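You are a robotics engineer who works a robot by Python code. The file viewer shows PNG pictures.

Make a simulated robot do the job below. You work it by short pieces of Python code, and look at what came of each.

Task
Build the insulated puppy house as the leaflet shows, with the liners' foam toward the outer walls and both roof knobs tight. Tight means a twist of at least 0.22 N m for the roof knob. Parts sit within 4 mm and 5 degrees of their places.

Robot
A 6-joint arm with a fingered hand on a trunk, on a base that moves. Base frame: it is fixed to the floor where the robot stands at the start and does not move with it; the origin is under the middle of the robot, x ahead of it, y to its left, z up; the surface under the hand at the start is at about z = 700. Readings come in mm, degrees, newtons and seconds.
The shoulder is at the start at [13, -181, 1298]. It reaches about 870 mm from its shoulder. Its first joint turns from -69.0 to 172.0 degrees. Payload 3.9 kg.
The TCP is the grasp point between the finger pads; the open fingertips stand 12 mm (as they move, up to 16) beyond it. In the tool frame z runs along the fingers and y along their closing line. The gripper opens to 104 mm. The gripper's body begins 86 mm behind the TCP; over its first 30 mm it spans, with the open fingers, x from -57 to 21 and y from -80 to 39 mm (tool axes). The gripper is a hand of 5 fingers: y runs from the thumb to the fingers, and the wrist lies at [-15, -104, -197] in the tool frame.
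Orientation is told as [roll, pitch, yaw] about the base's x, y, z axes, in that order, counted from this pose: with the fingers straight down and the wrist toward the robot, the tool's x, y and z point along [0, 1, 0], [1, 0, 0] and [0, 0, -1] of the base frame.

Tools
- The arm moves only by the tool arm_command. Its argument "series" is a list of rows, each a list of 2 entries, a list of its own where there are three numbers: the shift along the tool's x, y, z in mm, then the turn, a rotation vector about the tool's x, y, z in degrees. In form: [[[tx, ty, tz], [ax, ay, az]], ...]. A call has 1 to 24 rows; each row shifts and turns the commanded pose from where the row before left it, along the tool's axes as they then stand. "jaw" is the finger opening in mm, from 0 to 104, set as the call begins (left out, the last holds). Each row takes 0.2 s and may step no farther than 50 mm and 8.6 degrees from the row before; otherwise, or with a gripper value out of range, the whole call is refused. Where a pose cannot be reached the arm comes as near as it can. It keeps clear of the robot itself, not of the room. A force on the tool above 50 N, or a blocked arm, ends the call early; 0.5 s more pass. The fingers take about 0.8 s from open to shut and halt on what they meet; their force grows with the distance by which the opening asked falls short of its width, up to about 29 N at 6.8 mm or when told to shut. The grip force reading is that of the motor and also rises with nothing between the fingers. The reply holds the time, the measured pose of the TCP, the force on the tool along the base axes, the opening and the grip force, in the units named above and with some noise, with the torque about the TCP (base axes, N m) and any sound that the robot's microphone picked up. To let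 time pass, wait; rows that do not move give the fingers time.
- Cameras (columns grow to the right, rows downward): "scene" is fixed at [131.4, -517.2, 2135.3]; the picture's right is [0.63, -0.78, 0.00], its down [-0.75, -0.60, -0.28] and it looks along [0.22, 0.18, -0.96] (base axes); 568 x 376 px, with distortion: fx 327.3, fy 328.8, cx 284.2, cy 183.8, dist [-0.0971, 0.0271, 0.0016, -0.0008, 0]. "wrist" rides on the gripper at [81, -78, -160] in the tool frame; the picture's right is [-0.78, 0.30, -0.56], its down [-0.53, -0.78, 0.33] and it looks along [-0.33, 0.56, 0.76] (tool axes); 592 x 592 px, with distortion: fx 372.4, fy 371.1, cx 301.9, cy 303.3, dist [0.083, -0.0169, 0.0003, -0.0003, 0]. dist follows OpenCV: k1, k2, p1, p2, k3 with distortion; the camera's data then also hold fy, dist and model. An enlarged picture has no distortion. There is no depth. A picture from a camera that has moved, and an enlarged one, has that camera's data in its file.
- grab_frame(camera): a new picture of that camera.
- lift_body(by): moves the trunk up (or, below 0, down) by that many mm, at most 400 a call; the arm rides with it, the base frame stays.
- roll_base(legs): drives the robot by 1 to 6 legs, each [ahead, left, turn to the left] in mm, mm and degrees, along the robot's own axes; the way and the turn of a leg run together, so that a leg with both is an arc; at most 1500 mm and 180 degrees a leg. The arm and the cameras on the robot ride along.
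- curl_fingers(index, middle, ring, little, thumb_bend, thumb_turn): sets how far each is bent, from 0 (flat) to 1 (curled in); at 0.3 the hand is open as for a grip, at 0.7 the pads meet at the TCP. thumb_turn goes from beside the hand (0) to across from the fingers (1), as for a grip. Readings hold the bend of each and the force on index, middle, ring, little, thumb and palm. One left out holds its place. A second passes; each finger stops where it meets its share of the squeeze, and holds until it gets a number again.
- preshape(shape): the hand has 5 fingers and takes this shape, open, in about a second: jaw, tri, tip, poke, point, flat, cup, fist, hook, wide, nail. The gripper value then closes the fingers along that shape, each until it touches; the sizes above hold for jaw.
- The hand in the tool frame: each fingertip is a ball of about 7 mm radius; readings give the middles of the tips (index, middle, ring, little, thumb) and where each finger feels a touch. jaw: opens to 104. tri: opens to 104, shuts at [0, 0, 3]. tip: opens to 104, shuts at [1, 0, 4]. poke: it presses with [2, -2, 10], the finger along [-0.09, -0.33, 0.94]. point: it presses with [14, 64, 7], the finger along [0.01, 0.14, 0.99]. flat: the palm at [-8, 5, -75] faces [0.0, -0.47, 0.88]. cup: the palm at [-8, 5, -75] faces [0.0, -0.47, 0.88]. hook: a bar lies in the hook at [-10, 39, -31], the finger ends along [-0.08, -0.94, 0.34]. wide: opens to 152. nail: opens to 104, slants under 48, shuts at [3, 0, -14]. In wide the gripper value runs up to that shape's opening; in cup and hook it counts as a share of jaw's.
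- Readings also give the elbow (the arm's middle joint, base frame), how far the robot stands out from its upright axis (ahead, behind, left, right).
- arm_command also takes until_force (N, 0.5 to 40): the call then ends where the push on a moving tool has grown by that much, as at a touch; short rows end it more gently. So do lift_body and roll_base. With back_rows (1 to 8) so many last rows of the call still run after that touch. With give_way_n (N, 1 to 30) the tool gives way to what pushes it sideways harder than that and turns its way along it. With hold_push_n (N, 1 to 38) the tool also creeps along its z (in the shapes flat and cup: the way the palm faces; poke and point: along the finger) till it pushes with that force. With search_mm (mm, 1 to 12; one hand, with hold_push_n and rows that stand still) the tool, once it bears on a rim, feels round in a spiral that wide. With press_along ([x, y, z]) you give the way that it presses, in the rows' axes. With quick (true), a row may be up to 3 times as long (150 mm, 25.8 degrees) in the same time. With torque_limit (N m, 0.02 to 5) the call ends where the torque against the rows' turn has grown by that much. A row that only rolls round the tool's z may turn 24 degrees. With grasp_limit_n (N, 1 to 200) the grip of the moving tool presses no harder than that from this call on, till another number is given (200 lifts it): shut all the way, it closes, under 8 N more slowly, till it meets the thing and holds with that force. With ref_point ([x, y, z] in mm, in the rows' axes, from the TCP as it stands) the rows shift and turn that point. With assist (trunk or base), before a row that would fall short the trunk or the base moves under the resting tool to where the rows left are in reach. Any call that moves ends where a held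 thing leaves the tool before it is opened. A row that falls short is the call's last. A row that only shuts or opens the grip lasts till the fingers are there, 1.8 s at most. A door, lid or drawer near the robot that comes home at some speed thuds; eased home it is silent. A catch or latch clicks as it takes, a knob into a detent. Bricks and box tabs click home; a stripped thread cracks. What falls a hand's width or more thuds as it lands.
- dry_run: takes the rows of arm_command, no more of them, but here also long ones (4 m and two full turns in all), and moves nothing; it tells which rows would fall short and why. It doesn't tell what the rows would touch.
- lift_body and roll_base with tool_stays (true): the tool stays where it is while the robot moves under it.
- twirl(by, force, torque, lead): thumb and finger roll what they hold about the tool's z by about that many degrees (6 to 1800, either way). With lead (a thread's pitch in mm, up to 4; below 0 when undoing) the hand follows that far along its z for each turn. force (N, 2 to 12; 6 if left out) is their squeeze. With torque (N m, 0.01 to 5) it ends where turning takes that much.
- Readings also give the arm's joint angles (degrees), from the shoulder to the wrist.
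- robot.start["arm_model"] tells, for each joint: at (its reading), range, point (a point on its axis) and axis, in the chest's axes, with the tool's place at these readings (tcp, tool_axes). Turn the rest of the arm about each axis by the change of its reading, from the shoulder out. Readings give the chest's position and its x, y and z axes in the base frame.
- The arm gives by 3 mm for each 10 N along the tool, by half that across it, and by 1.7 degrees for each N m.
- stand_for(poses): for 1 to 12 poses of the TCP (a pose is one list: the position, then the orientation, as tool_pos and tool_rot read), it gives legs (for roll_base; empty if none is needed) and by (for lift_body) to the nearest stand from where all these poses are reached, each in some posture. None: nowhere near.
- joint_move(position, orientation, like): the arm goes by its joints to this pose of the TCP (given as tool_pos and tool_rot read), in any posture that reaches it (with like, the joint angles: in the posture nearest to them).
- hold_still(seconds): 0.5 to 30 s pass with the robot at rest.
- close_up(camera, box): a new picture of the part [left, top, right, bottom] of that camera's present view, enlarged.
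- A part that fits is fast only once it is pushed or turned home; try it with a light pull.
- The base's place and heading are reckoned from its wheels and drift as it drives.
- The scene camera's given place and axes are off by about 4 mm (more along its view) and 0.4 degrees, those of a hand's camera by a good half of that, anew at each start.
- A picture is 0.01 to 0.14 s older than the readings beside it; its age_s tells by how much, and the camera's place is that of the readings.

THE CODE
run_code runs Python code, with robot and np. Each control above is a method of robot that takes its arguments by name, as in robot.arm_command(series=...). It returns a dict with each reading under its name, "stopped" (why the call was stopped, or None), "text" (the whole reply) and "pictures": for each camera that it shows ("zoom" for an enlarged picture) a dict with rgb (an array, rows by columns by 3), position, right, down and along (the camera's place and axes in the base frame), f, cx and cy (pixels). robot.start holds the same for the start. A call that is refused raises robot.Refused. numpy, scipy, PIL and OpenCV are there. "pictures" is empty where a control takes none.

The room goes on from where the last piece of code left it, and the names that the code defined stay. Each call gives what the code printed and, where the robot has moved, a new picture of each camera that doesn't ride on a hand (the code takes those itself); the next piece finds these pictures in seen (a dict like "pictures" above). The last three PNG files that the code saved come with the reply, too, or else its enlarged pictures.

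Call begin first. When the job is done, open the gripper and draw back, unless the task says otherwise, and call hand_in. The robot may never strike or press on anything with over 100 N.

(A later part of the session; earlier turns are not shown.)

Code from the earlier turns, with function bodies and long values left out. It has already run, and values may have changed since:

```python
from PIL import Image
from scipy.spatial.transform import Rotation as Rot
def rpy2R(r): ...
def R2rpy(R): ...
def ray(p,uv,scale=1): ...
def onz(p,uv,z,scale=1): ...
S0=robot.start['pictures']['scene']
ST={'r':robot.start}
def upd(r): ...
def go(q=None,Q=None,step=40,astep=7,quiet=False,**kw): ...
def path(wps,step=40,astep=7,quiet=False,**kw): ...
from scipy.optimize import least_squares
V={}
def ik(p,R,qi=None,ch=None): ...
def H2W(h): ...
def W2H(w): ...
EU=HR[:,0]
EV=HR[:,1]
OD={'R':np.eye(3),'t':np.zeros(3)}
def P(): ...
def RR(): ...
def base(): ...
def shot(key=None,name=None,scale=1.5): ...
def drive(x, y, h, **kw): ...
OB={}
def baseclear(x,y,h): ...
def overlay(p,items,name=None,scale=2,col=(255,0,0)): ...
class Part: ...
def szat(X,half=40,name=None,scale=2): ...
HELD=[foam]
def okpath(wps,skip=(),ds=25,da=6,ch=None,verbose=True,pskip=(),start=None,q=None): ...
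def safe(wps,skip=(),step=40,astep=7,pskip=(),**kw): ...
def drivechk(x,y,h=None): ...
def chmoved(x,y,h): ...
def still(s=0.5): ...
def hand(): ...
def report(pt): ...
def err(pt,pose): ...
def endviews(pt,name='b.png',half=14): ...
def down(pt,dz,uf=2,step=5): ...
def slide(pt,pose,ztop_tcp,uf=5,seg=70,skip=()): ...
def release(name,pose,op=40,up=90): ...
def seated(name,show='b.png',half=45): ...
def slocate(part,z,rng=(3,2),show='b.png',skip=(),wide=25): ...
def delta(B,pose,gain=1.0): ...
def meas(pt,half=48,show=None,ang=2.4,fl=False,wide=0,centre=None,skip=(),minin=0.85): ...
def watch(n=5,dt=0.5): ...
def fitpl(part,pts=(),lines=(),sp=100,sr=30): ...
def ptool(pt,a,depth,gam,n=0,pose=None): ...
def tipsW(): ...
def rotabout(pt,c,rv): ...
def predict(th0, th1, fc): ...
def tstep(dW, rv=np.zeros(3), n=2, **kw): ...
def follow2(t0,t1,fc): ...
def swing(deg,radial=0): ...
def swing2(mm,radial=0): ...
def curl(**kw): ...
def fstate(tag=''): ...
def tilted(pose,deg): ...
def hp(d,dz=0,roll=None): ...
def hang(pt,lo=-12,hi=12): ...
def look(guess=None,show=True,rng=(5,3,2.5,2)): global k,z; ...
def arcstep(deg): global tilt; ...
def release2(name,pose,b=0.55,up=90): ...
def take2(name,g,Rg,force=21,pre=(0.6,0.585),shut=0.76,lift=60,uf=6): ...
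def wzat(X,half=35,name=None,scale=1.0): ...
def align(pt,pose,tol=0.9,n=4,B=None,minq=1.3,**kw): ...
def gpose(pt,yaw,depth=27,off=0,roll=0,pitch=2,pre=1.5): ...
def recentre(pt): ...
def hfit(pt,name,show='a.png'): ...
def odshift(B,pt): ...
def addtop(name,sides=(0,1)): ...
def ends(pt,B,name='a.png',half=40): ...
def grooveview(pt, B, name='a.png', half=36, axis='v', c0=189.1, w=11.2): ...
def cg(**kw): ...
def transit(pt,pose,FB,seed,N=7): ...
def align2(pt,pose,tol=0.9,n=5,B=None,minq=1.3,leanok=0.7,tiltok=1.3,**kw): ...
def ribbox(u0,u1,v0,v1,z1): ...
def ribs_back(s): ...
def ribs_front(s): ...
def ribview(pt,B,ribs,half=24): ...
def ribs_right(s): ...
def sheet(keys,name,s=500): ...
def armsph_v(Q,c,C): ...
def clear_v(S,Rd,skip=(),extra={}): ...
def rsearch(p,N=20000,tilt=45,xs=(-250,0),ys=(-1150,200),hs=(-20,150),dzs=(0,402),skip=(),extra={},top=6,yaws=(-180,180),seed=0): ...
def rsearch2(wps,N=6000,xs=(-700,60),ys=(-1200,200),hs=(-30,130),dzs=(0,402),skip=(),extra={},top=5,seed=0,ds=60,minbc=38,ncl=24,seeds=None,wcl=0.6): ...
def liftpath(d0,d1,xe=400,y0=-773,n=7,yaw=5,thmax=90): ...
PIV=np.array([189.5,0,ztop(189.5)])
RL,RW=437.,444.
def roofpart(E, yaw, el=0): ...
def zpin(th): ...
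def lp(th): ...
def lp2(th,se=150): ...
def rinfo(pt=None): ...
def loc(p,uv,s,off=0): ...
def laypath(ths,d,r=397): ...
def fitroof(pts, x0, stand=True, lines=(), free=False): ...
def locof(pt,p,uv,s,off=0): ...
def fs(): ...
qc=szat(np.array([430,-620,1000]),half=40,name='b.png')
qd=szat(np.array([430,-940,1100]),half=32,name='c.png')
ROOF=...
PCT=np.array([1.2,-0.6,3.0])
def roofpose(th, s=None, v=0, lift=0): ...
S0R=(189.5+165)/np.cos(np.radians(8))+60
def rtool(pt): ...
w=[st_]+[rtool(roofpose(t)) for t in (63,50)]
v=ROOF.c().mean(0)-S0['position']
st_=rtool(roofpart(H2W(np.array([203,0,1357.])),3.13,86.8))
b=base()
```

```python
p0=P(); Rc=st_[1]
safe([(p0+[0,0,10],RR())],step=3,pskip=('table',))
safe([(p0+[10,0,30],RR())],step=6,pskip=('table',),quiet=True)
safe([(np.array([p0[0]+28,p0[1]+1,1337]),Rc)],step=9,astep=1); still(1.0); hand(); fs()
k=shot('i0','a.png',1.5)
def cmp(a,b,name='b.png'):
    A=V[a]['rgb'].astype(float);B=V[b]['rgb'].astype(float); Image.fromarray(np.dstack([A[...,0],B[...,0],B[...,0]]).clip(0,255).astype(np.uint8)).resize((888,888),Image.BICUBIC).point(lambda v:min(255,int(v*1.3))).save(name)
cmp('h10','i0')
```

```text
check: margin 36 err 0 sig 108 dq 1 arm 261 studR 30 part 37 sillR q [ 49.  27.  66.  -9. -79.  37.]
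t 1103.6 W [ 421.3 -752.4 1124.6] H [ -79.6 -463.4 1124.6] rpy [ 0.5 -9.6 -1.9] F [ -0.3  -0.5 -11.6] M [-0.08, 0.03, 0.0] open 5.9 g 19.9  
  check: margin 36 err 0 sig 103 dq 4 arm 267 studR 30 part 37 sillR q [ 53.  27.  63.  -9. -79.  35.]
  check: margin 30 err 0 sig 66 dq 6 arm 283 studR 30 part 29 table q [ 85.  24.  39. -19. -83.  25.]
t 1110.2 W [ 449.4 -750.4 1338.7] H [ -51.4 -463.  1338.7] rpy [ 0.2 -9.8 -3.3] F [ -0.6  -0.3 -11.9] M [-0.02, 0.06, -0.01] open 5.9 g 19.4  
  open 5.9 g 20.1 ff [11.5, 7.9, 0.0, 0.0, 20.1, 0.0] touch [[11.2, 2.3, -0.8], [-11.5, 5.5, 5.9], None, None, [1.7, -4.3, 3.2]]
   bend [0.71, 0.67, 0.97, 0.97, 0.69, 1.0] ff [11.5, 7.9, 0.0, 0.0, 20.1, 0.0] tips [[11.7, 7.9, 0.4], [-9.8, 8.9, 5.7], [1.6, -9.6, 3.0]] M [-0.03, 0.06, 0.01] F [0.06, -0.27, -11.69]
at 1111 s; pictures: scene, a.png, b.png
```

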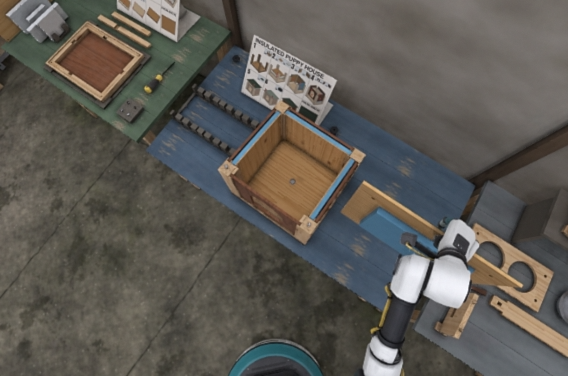

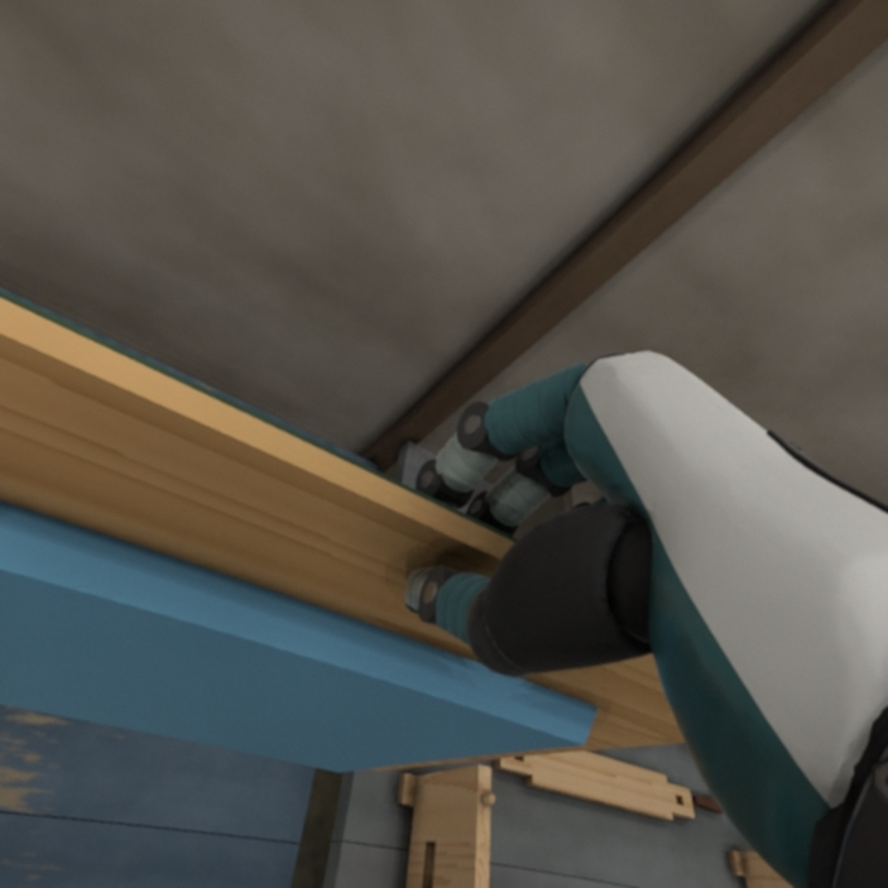

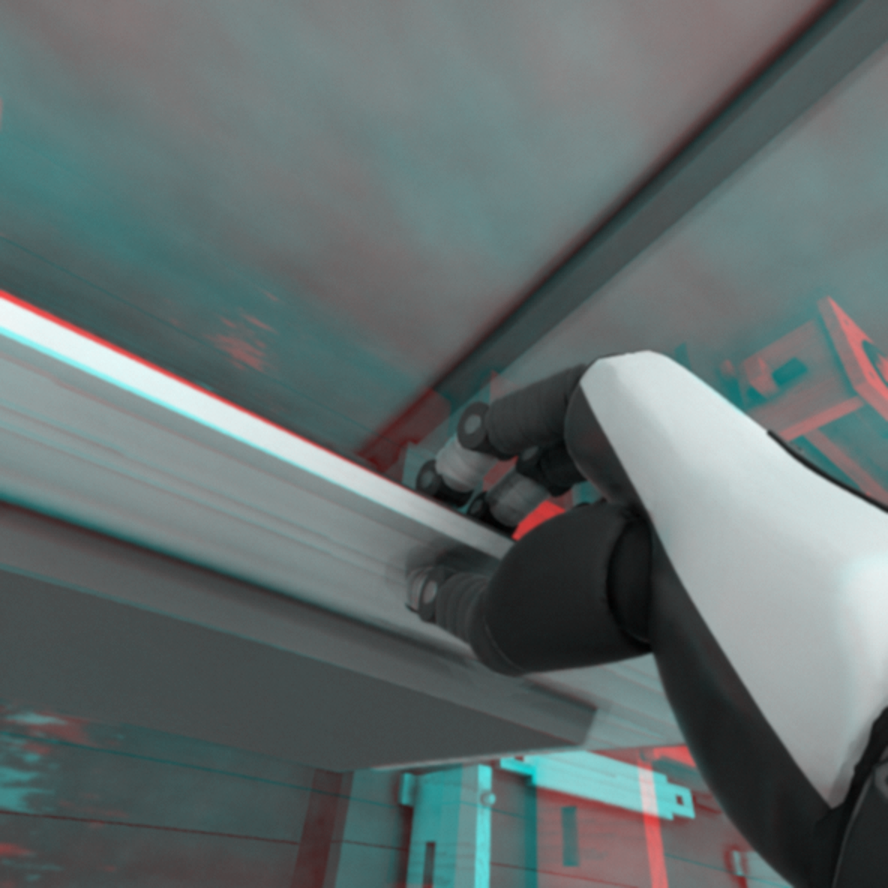

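```python
b=base(); t=b[:2]+EU[:2]*258; drivechk(*t)
drive(*t,b[2],until_force=8); ROOF.follow(); still(1.5); hand(); fs()
k=shot('i1','a.png',1.5); cmp('i0','i1')
qc=szat(ROOF.c()[[0,1]].mean(0),half=45,name=None); overlay(qc,[ROOF.c()],'c.png',2)
```

```text
drive: arm 296 wall 32 part 39 postBR base 169
t 1117.0 W [ 701.6 -737.8 1337.6] H [ 201.1 -464.2 1337.6] rpy [ 0.2 -9.8 -3.4] F [ -0.8   0.8 -11. ] M [-0.03, 0.08, 0.03] open 5.9 g 19.3  
base [-134.9 -855.9   50.4] stands out [665.0, 316.0, 292.0, 615.0]
  open 5.9 g 19.4 ff [11.4, 7.9, 0.1, 0.1, 20.1, 0.0] touch [[10.9, 2.7, -1.7], [-11.4, 5.0, 6.0], None, None, [0.6, -5.4, 3.5]]
   bend [0.71, 0.67, 0.97, 0.97, 0.69, 1.0] ff [11.4, 7.9, 0.1, 0.1, 20.1, 0.0] tips [[11.7, 7.9, 0.4], [-9.8, 8.9, 5.7], [0.2, -9.9, 3.5]] M [-0.06, 0.03, 0.01] F [-0.09, 0.1, -11.62]
at 1119 s; pictures: scene, a.png, b.png, c.png
```

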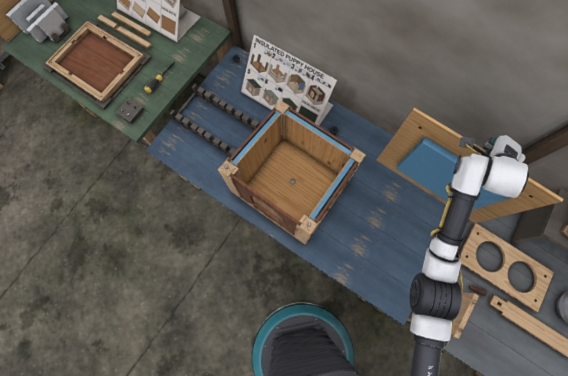

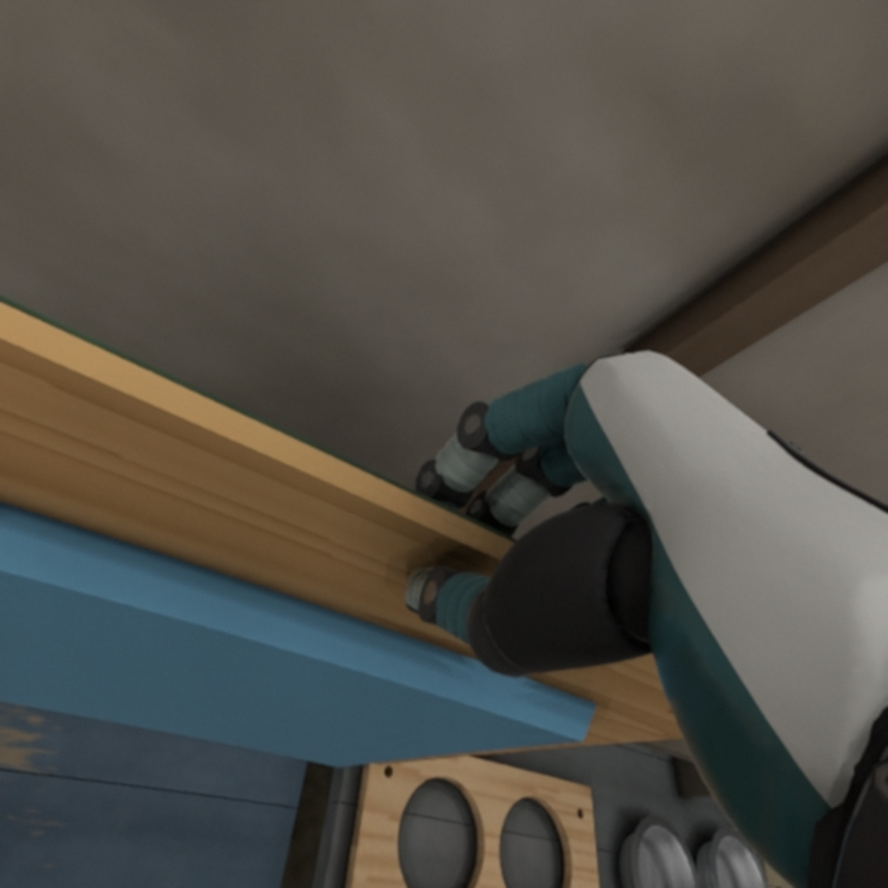

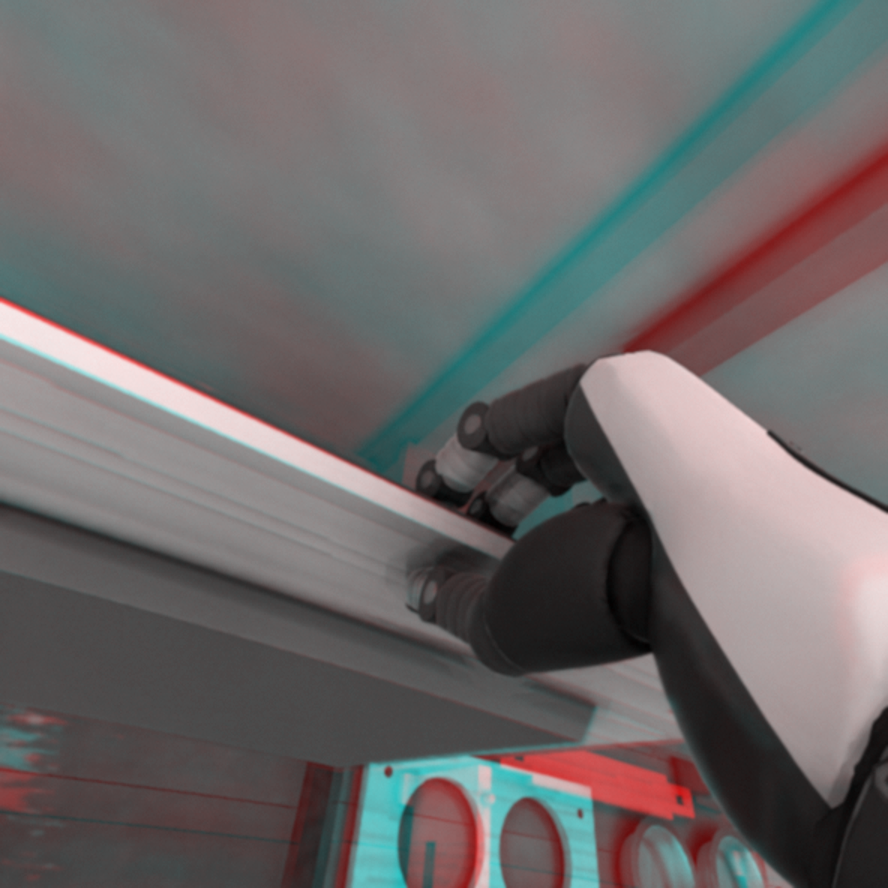

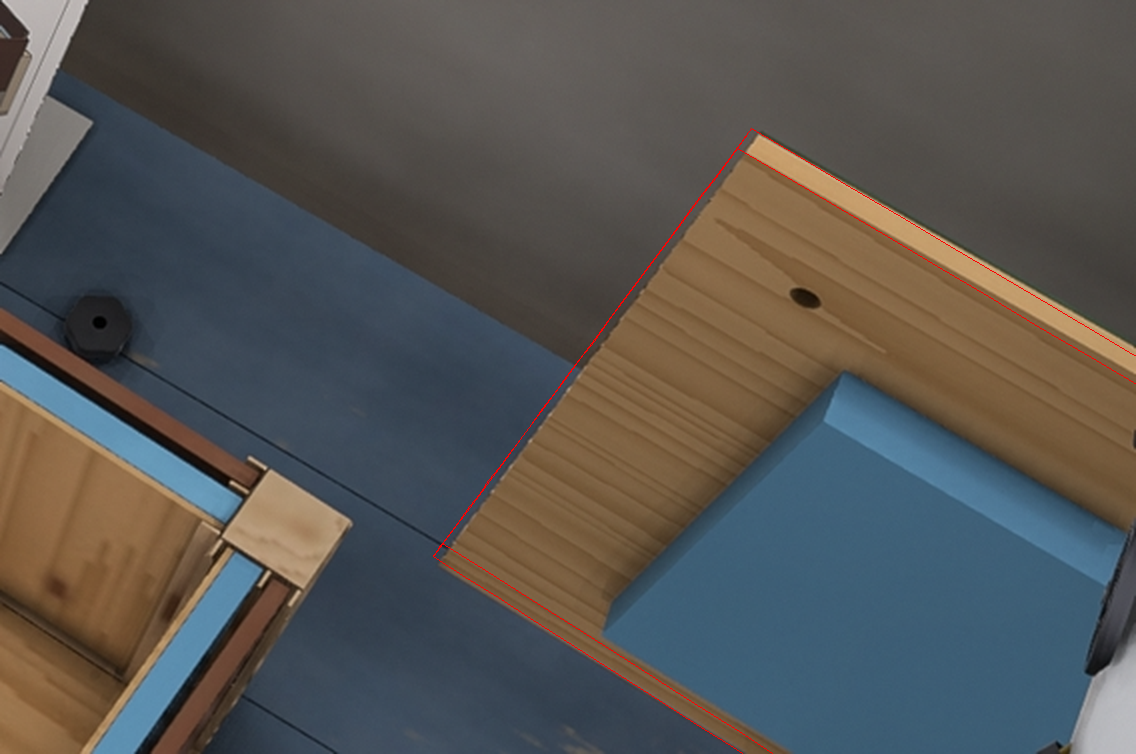

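```python
print(W2H(onz(qc,(441,566),923,2)),W2H(onz(qc,(745,152),1362,2)),[W2H(c) for c in ROOF.c()[[0,1,4,5]]])
print(W2H(onz(qc,(352,523),978,2)))
b=base(); t=b[:2]+EV[:2]*200+EU[:2]*2; drivechk(*t)
drive(*t,b[2],until_force=6); ROOF.follow(); still(1.0); hand(); fs()
qc=szat(ROOF.c()[[0,1]].mean(0),half=60,name=None); overlay(qc,[ROOF.c()],'c.png',2)
k=shot('i2','a.png',1.5)
```

```text
[ 219.7 -246.4  923. ] [ 193.9 -240.8 1362. ] [array([ 222.9, -240.8,  920.6]), array([ 197.4, -238.3, 1356.9]), array([ 220.5, -684.8,  923.1]), array([ 195. , -682.3, 1359.3])]
[ 187.9 -199.6  978. ]
drive: arm 238 studR 8 part 31 postBR base 177
t 1123.6 W [ 695.4 -538.1 1336.6] H [ 205.8 -264.4 1336.6] rpy [ 0.2 -9.8 -3.4] F [  0.    0.  -11.2] M [-0.07, 0.03, -0.04] open 5.9 g 20.0  
base [-140.3 -660.    50.5] stands out [666.0, 295.0, 293.0, 615.0]
  open 5.9 g 19.9 ff [11.5, 7.9, 0.0, 0.0, 20.0, 0.1] touch [[11.3, 2.9, -1.1], [-10.9, 5.1, 6.3], None, None, [1.4, -6.0, 4.9]]
   bend [0.71, 0.66, 0.97, 0.97, 0.69, 1.0] ff [11.5, 7.9, 0.0, 0.0, 20.0, 0.1] tips [[11.7, 7.9, 0.4], [-9.8, 8.9, 5.7], [0.2, -9.9, 3.5]] M [-0.03, 0.04, 0.01] F [0.27, -0.04, -11.57]
at 1125 s; pictures: scene, c.png, a.png
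```

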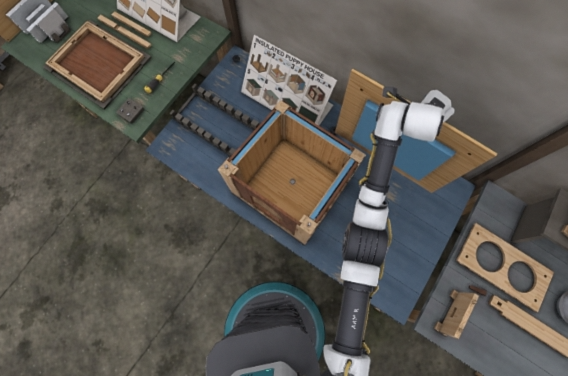

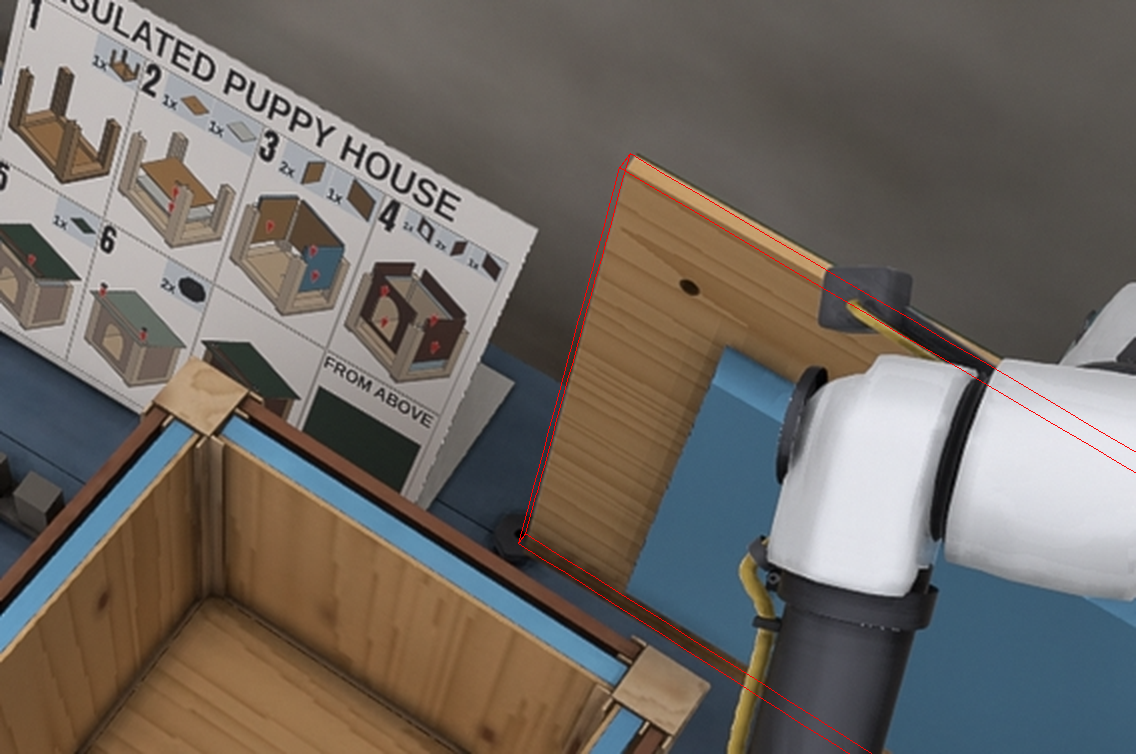

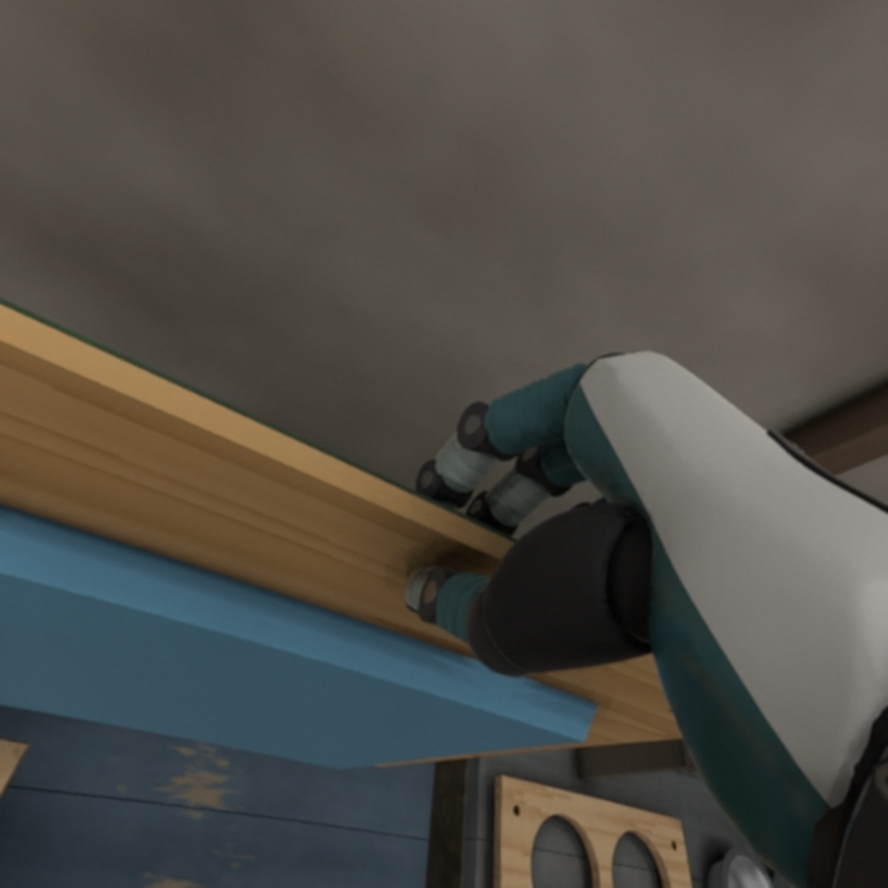

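```python
vc=W2H(ROOF.c().mean(0))[1]; b=base(); t=b[:2]+EV[:2]*(-vc+2)-EU[:2]*2; drivechk(*t)
drive(*t,b[2],until_force=6); ROOF.follow(); still(1.0); hand(); fs()
qc=szat(ROOF.c()[[0,1]].mean(0),half=60,name=None); overlay(qc,[ROOF.c()],'b.png',2)
qd=szat(ROOF.c()[[4,5]].mean(0),half=60,name=None); overlay(qd,[ROOF.c()],'c.png',2)
k=shot('i3'); overlay(k,[ROOF.c()],'a.png',1.5); print([W2H(c) for c in ROOF.c()[[0,1,4,5]]])
```

```text
drive: arm 209 studR 8 part 30 postBR base 202
t 1130.6 W [ 682.6 -278.4 1336.1] H [ 207.2   -4.5 1336.1] rpy [ 0.3 -9.8 -3.3] F [  1.3  -0.4 -10.9] M [-0.06, 0.03, -0.03] open 5.9 g 19.6  
base [-149.6 -397.9   50.7] stands out [665.0, 310.0, 289.0, 616.0]
  open 5.8 g 19.2 ff [11.7, 7.8, 0.0, 0.0, 20.0, 0.0] touch [[10.9, 2.9, -1.2], [-11.4, 5.9, 5.7], None, None, [1.1, -5.3, 3.5]]
   bend [0.71, 0.66, 0.97, 0.97, 0.69, 1.0] ff [11.7, 7.8, 0.0, 0.0, 20.0, 0.0] tips [[12.7, 7.0, -2.3], [-9.7, 10.6, 5.7], [0.2, -9.9, 3.5]] M [-0.06, 0.06, -0.02] F [0.0, -0.26, -11.58]
[array([228.7, 219.7, 919.5]), array([ 203.1,  221.4, 1355.8]), array([ 227.1, -224.3,  921.2]), array([ 201.6, -222.6, 1357.4])]
at 1132 s; pictures: scene, b.png, c.png, a.png
```

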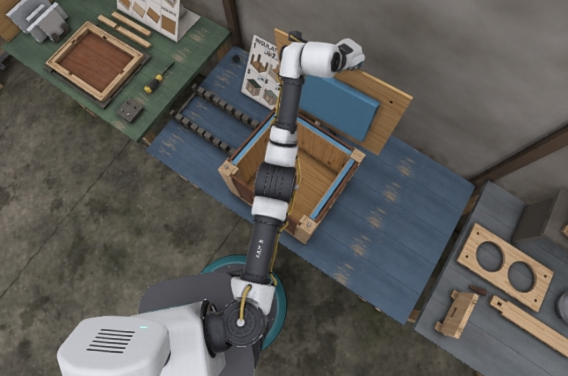

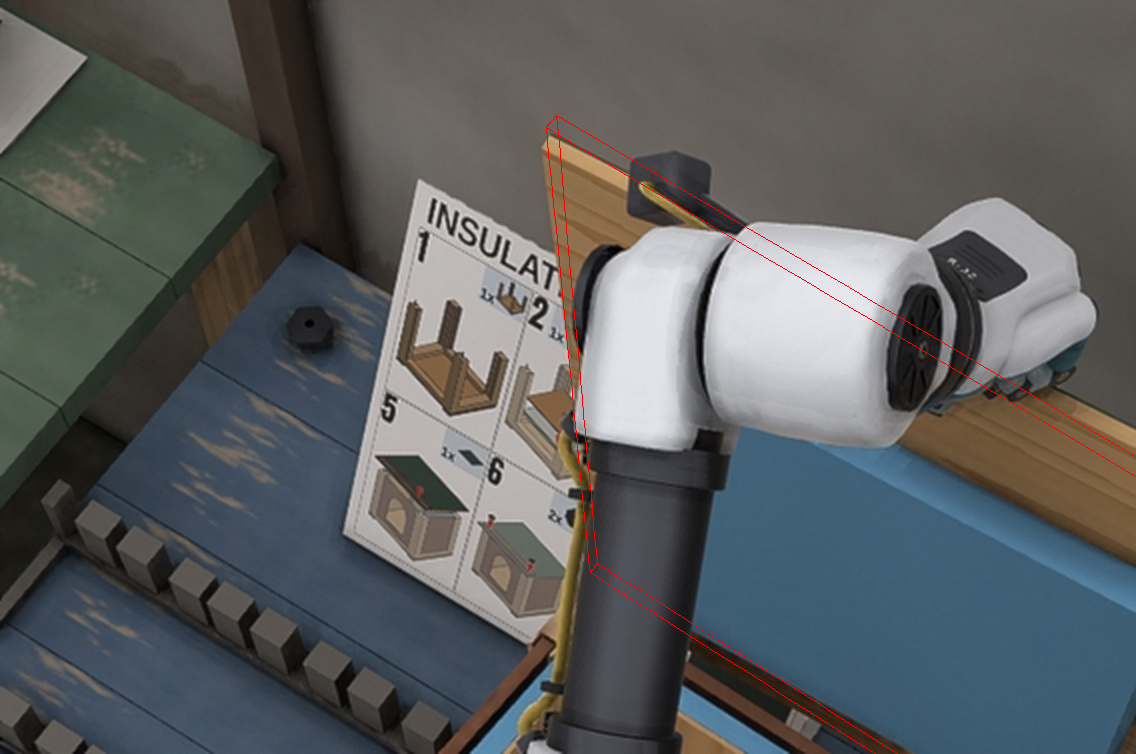

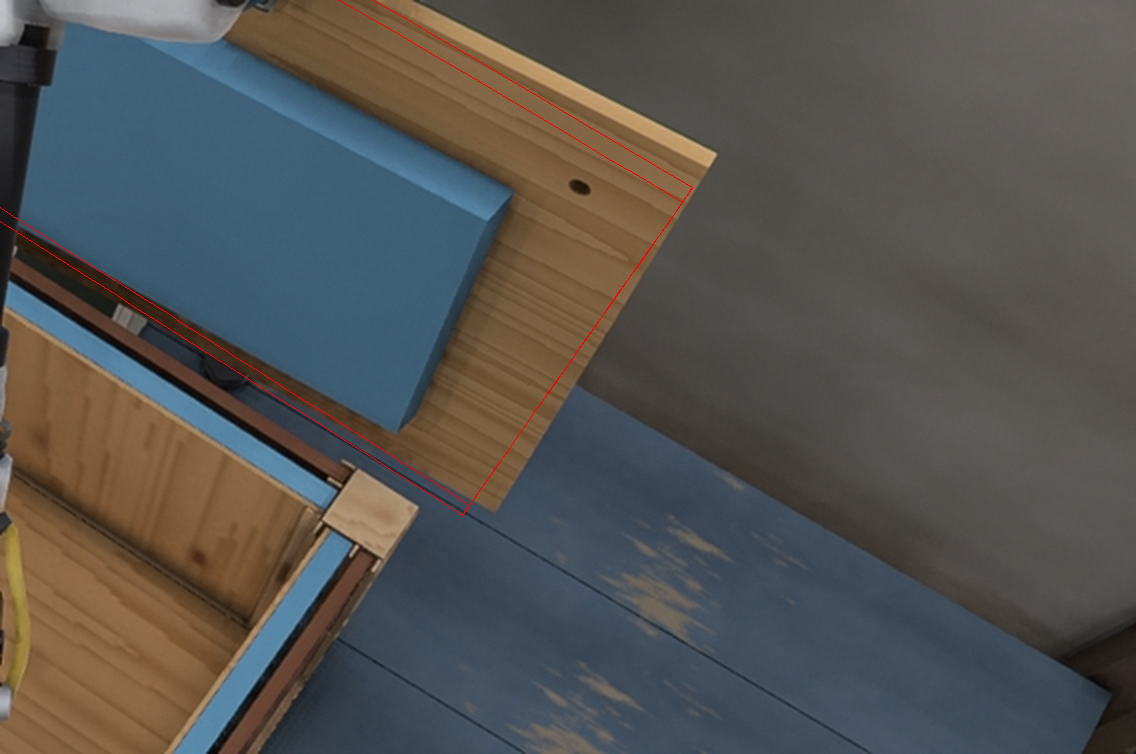

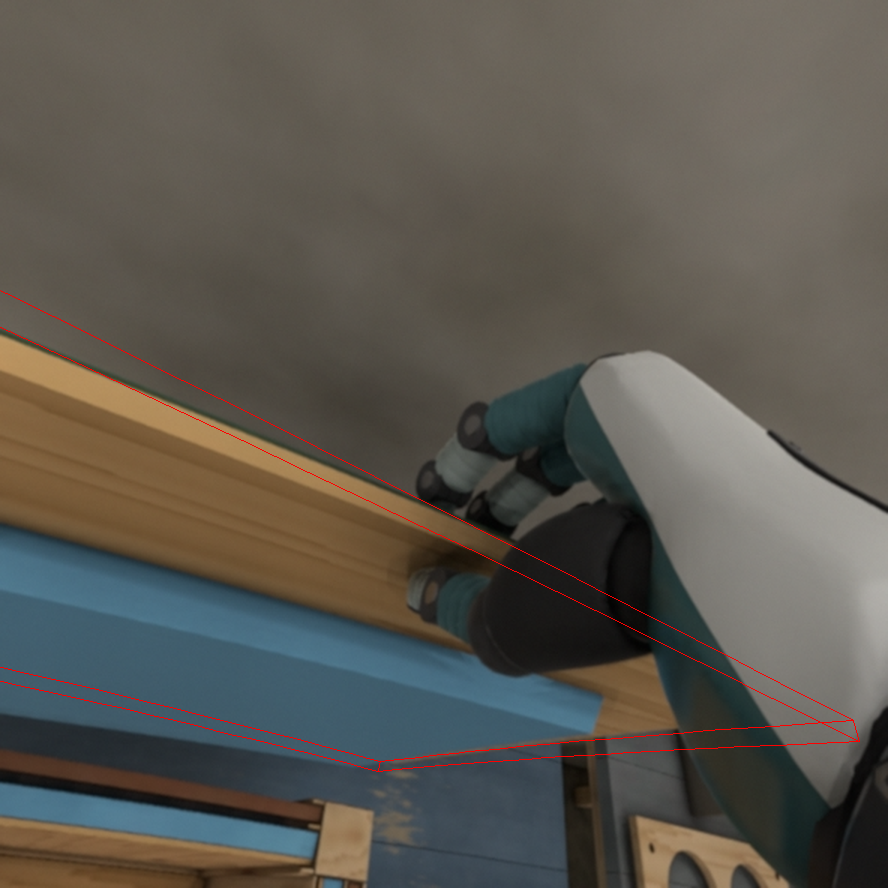

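```python
RB=fitroof([(qc,(542,148),2,(-222,-4.25,0)),(qc,(551,134),2,(-222,3.3,0)),(qd,(708,170),2,(222,-4.25,0)),(qd,(718,154),2,(222,3.3,0)),(qd,(496,511),2,(222,-4.25,RL)),(qd,(580,187),2,(176,-4.25,60)),(qd,(513,194),2,(149,-4.25,89.5))],[682,-278,1357,7,87,0],stand=False); rinfo(RB); print([W2H(c) for c in RB.c()[[0,1,4,5]]])
def wfit(kk,o,x0=None):
    # roof pose from the wrist picture alone; o: points and edge lines
    rr=lambda uv:(lambda a,d:(a,d/np.linalg.norm(d)))(*ray(kk,uv,o.get('s',1.5))); R0_=ROOF.R; E0=ROOF.t+ROOF.R[:,2]*RL; pw=kk['tp']+kk['tR']@PCT
    def pose(x): return Rot.from_rotvec(x[3:]/1000).as_matrix()@R0_,E0+x[:3]
    def f(x):
        R,E_=pose(x); T=lambda l:E_+R@np.array([l[0],l[1],-l[2]]); out=list(x[:3]/30)+list(x[3:]/200)
        for uv,l in o['pts']: a,d=rr(uv); out+=list(np.cross(T(l)-a,d))
        for uv,l,ax in o['lines']: a,d=rr(uv); m=np.cross(d,R[:,ax]); out.append((T(l)-a)@m/np.linalg.norm(m))
        out.append((R.T@(pw-E_))[1]*0.7); return np.array(out)
    s=least_squares(f,np.zeros(6)); R,E_=pose(s.x); pl=R.T@(pw-E_); print('  pinch local',pl,'res',np.abs(s.fun[6:]).max().round(1)); return Part(ROOF.loc,R,E_-R[:,2]*RL)
TOP=(0,4.25,0);BOT=(0,-4.25,0);PR=(0,-4.25,89.5);PF=(0,-22.7,90.5)
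for n,o in [('h10',dict(pts=[((597,709),(149,-4.25,89.5)),((585,747),(145,-22.7,90.5)),((338,770),(145,-22.7,363))],lines=[((0,284),TOP,0),((400,484),TOP,0),((0,325),BOT,0),((0,493),PR,0),((0,561),PF,0)])),
            ('i2',dict(pts=[((597,705),(149,-4.25,89.5)),((585,741),(145,-22.7,90.5)),((336,768),(145,-22.7,363))],lines=[((0,298),TOP,0),((400,486),TOP,0),((0,340),BOT,0),((0,504),PR,0),((0,574),PF,0)])),
            ('i3',dict(pts=[((603,694),(149,-4.25,89.5)),((592,733),(145,-22.7,90.5)),((345,765),(145,-22.7,363))],lines=[((0,329),TOP,0),((400,494),TOP,0),((0,370),BOT,0),((0,522),PR,0),((0,590),PF,0)]))]:
    sv=(ROOF.R,ROOF.t); kk=V[n]; ROOF.R=kk['tR']@ROOF.rel[0]; ROOF.t=kk['tp']+kk['tR']@ROOF.rel[1]; RWf=wfit(kk,o); ROOF.R,ROOF.t=sv
rinfo(RWf); overlay(V['i3'],[RWf.c()],'a.png',1.5)
```

```text
fit [ 685.5 -275.6 1359.4    5.6   87.2   -2.3] res 0.7
  roof yaw 5.4 (house 3.1) side tilt(right up) 2.3 elev 87.2 pinch local a 0.1 n -4.3 depth 26.4
[array([219.2, 202.9, 914.1]), array([ 197.1,  219.7, 1350.2]), array([ 237.1, -240.4,  932. ]), array([ 214.9, -223.6, 1368.2])]
  pinch local [  4.2   0.3 -27.8] res 1.4
  pinch local [  5.9   0.  -30.1] res 1.7
  pinch local [ -1.6   0.5 -26.6] res 2.2
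  roof yaw 7.1 (house 3.1) side tilt(right up) 0.2 elev 87.2 pinch local a -1.6 n 0.5 depth 26.6
at 1132 s; pictures: a.png
```

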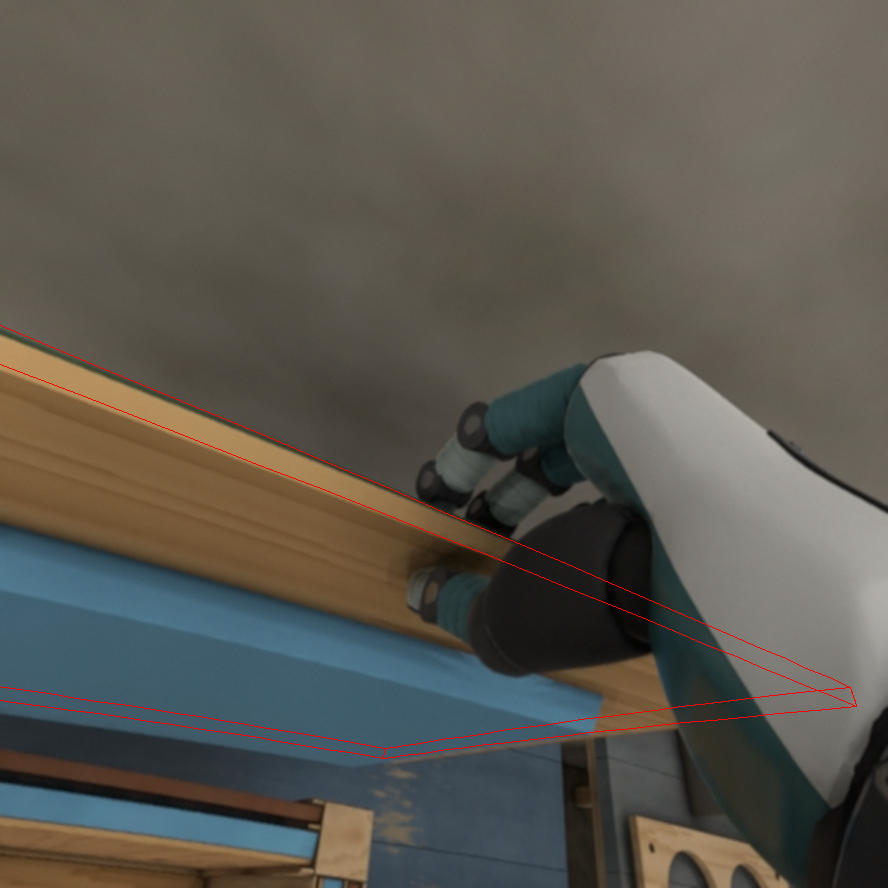

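```python
print('plug rear root',locof(RB,qd,(416,414),2),'face',[locof(RB,qd,(400,432),2,t) for t in (18,19)],'front face',[locof(RB,qd,(487,221),2,t) for t in (18,19)])
v=RB.c().mean(0)-S0['position']; RB.t=RB.t+v/v[2]*(-3)
pl=RB.R.T@(P()+RR()@PCT-RB.t); dd=RB.R@np.array([pl[0]-1,pl[1],0]); dd[2]=0; OD['t']=OD['t']-dd; print('od shift',-dd)
ROOF.R,ROOF.t=RB.R,RB.t; ROOF.attach(); rinfo(); print(Rot.from_matrix(ROOF.rel[0]@np.array([[-1,0,0],[0,1,0],[0,0,-1.]]).T).as_rotvec(degrees=True))
tp=rtool(roofpart(H2W(np.array([196,0,1362.])),3.13,87)); print(tp[0],R2rpy(tp[1]))
safe([tp],step=3,astep=0.5); still(1.0); hand(); fs()
qc=szat(ROOF.c()[[0,1]].mean(0),half=60,name=None); overlay(qc,[ROOF.c()],'b.png',2)
qd=szat(ROOF.c()[[4,5]].mean(0),half=60,name=None); overlay(qd,[ROOF.c()],'c.png',2)
k=shot('i4'); overlay(k,[ROOF.c()],'a.png',1.5)
```

```text
plug rear root [148.9 366. ] face [array([146.8, 360.8]), array([147. , 358.5])] front face [array([144.8,  93.1]), array([144.9,  91.3])]
od shift [ 5.9  0.3 -0. ]
  roof yaw 5.4 (house 3.1) side tilt(right up) 2.3 elev 87.2 pinch local a 1.0 n -0.0 depth 23.6
[ 6.8 -1.6 -8.9]
[ 672.4 -276.9 1341.4] [ 2.7 -9.6 -6. ]
  check: margin 27 err 0 sig 64 dq 8 arm 220 studR 8 part 22 postBR q [ 83.  24.  46. -19. -88.  28.]
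t 1134.2 W [ 670.3 -275.6 1342.8] H [ 195.    -0.9 1342.8] rpy [ 2.6 -9.6 -5.8] F [ -1.2  -0.1 -11. ] M [-0.05, 0.05, 0.0] open 5.8 g 19.5  
  open 5.8 g 19.7 ff [11.5, 8.0, 0.0, 0.0, 20.1, 0.0] touch [[10.4, 3.3, -0.5], [-11.7, 6.2, 5.9], None, None, [0.5, -4.8, 4.5]]
   bend [0.71, 0.66, 0.97, 0.97, 0.69, 1.0] ff [11.5, 8.0, 0.0, 0.0, 20.1, 0.0] tips [[12.7, 7.0, -2.3], [-9.7, 10.6, 5.7], [0.2, -9.9, 3.5]] M [-0.06, 0.05, -0.01] F [-0.1, 0.03, -11.72]
at 1135 s; pictures: scene, b.png, c.png, a.png
```

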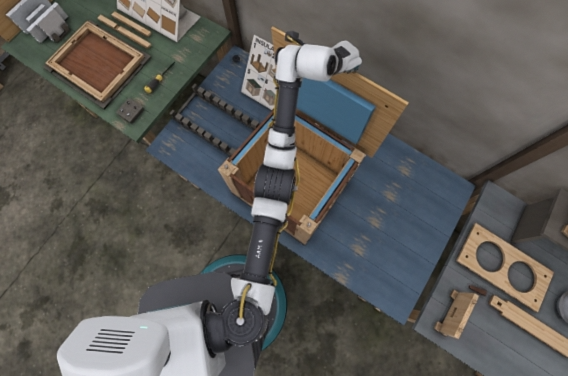

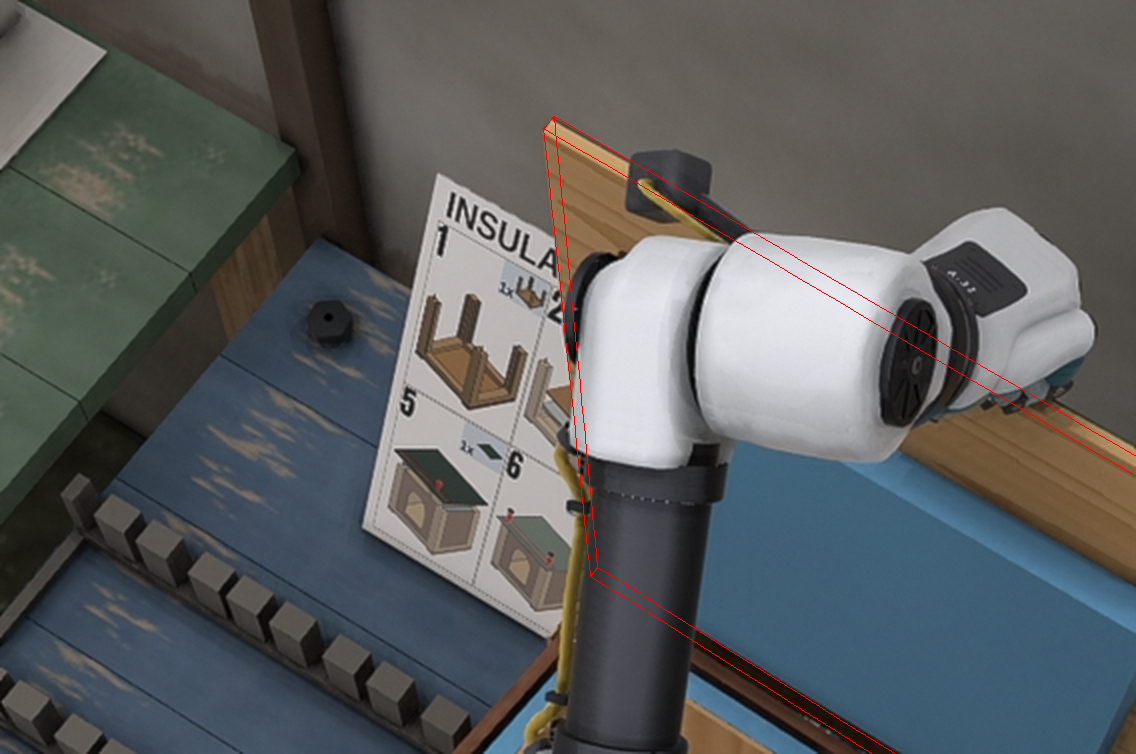

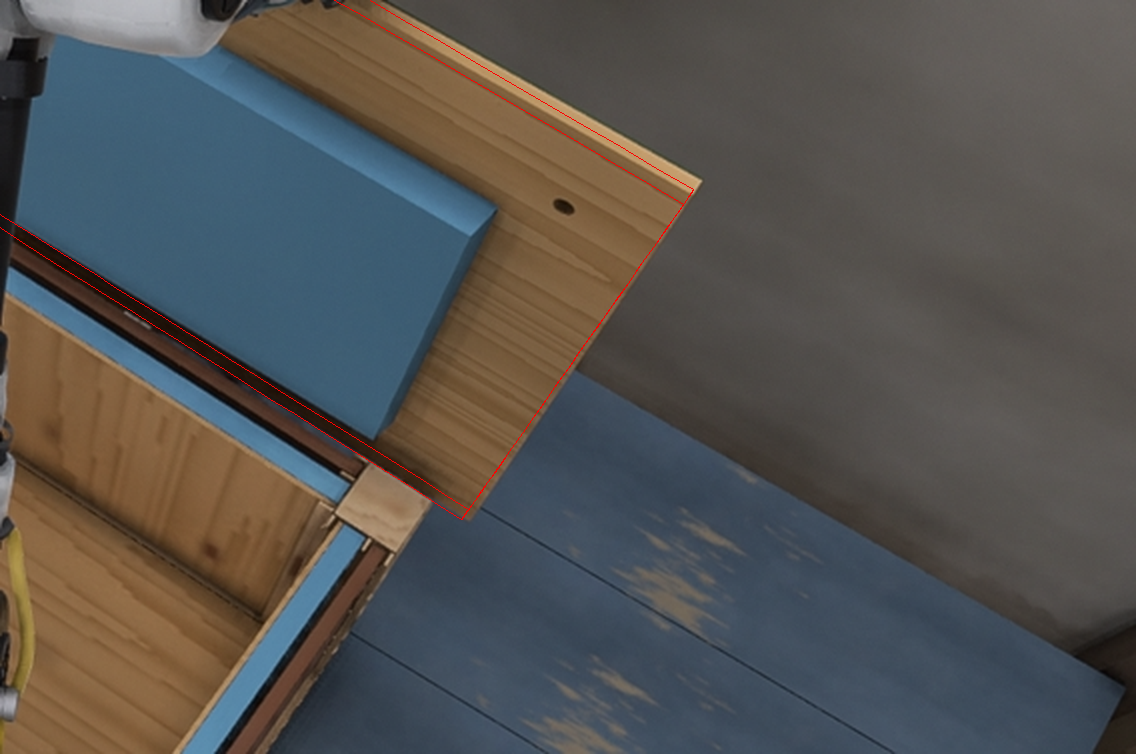

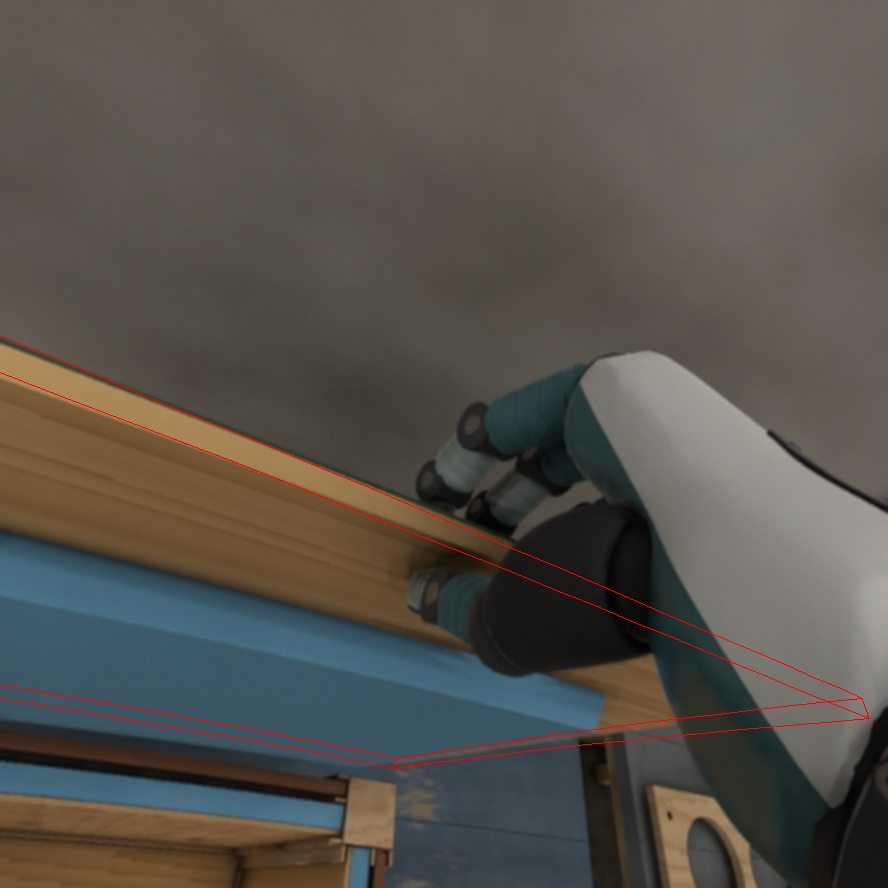

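```python
ALL=list(OB)
def lay(ths,ss,v=0,step=6,astep=1.0,**kw):
    w=[rtool(roofpose(t,s,v)) for t,s in zip(ths,ss)]; r=safe(w,step=step,astep=astep,pskip=ALL,**kw); still(0.6); ROOF.follow(); hand(); fs(); return r
lay([87,84],[388,392],step=3,until_force=6)
lay([80,76,72],[398,403,408],until_force=7)
def look(n,h=55):
    global qc,qd,k
    qc=szat(ROOF.c()[[0,1]].mean(0),half=h,name=None); overlay(qc,[ROOF.c()],'b.png',2)
    qd=szat(ROOF.c()[[4,5]].mean(0),half=h,name=None); overlay(qd,[ROOF.c()],'c.png',2)
    k=shot(n); ST['k']=k; overlay(k,[ROOF.c()],'a.png',1.5)
look('j0')
```

```text
check: margin 18 err 0 sig 80 dq 11 arm 181 WD 8 part 1000000000  q [ 74.  23.  66. -19. -97.  28.]
t 1138.9 W [ 630.6 -279.9 1348.6] H [ 155.2   -3.1 1348.6] rpy [  3.  -12.1  -6.3] F [  0.7  -0.3 -11.6] M [-0.08, 0.03, -0.01] open 5.8 g 19.7  
  open 5.8 g 20.0 ff [11.9, 7.5, 0.0, 0.1, 20.3, 0.1] touch [[10.9, 2.6, -1.2], [-10.6, 6.4, 5.7], None, None, [0.2, -5.0, 3.8]]
   bend [0.71, 0.66, 0.97, 0.97, 0.69, 1.0] ff [11.9, 7.5, 0.0, 0.1, 20.3, 0.1] tips [[12.7, 7.0, -2.3], [-9.7, 10.6, 5.7], [0.2, -9.9, 3.5]] M [-0.04, 0.06, -0.01] F [0.47, 0.16, -12.03]
  check: margin 12 err 0 sig 114 dq 6 arm 105 WD 8 part 1000000000  q [  58.   20.   98.  -25. -103.   27.]
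t 1143.3 W [ 551.3 -284.6 1347.1] H [  75.7   -3.4 1347.1] rpy [  5.7 -24.2  -7. ] F [  1.6  -0.1 -12.1] M [-0.03, 0.09, -0.04] open 5.9 g 19.6  
  open 5.9 g 19.6 ff [11.6, 7.1, 0.1, 0.0, 20.8, 0.0] touch [[10.4, 2.7, -1.3], [-11.2, 6.5, 6.7], None, None, [0.0, -4.6, 4.3]]
   bend [0.71, 0.66, 0.97, 0.97, 0.69, 1.0] ff [11.6, 7.1, 0.1, 0.0, 20.8, 0.0] tips [[12.7, 7.0, -2.3], [-9.7, 10.6, 5.7], [0.2, -9.9, 3.5]] M [-0.03, 0.07, -0.03] F [1.42, 0.21, -11.41]
at 1144 s; pictures: scene, b.png, c.png, a.png
```

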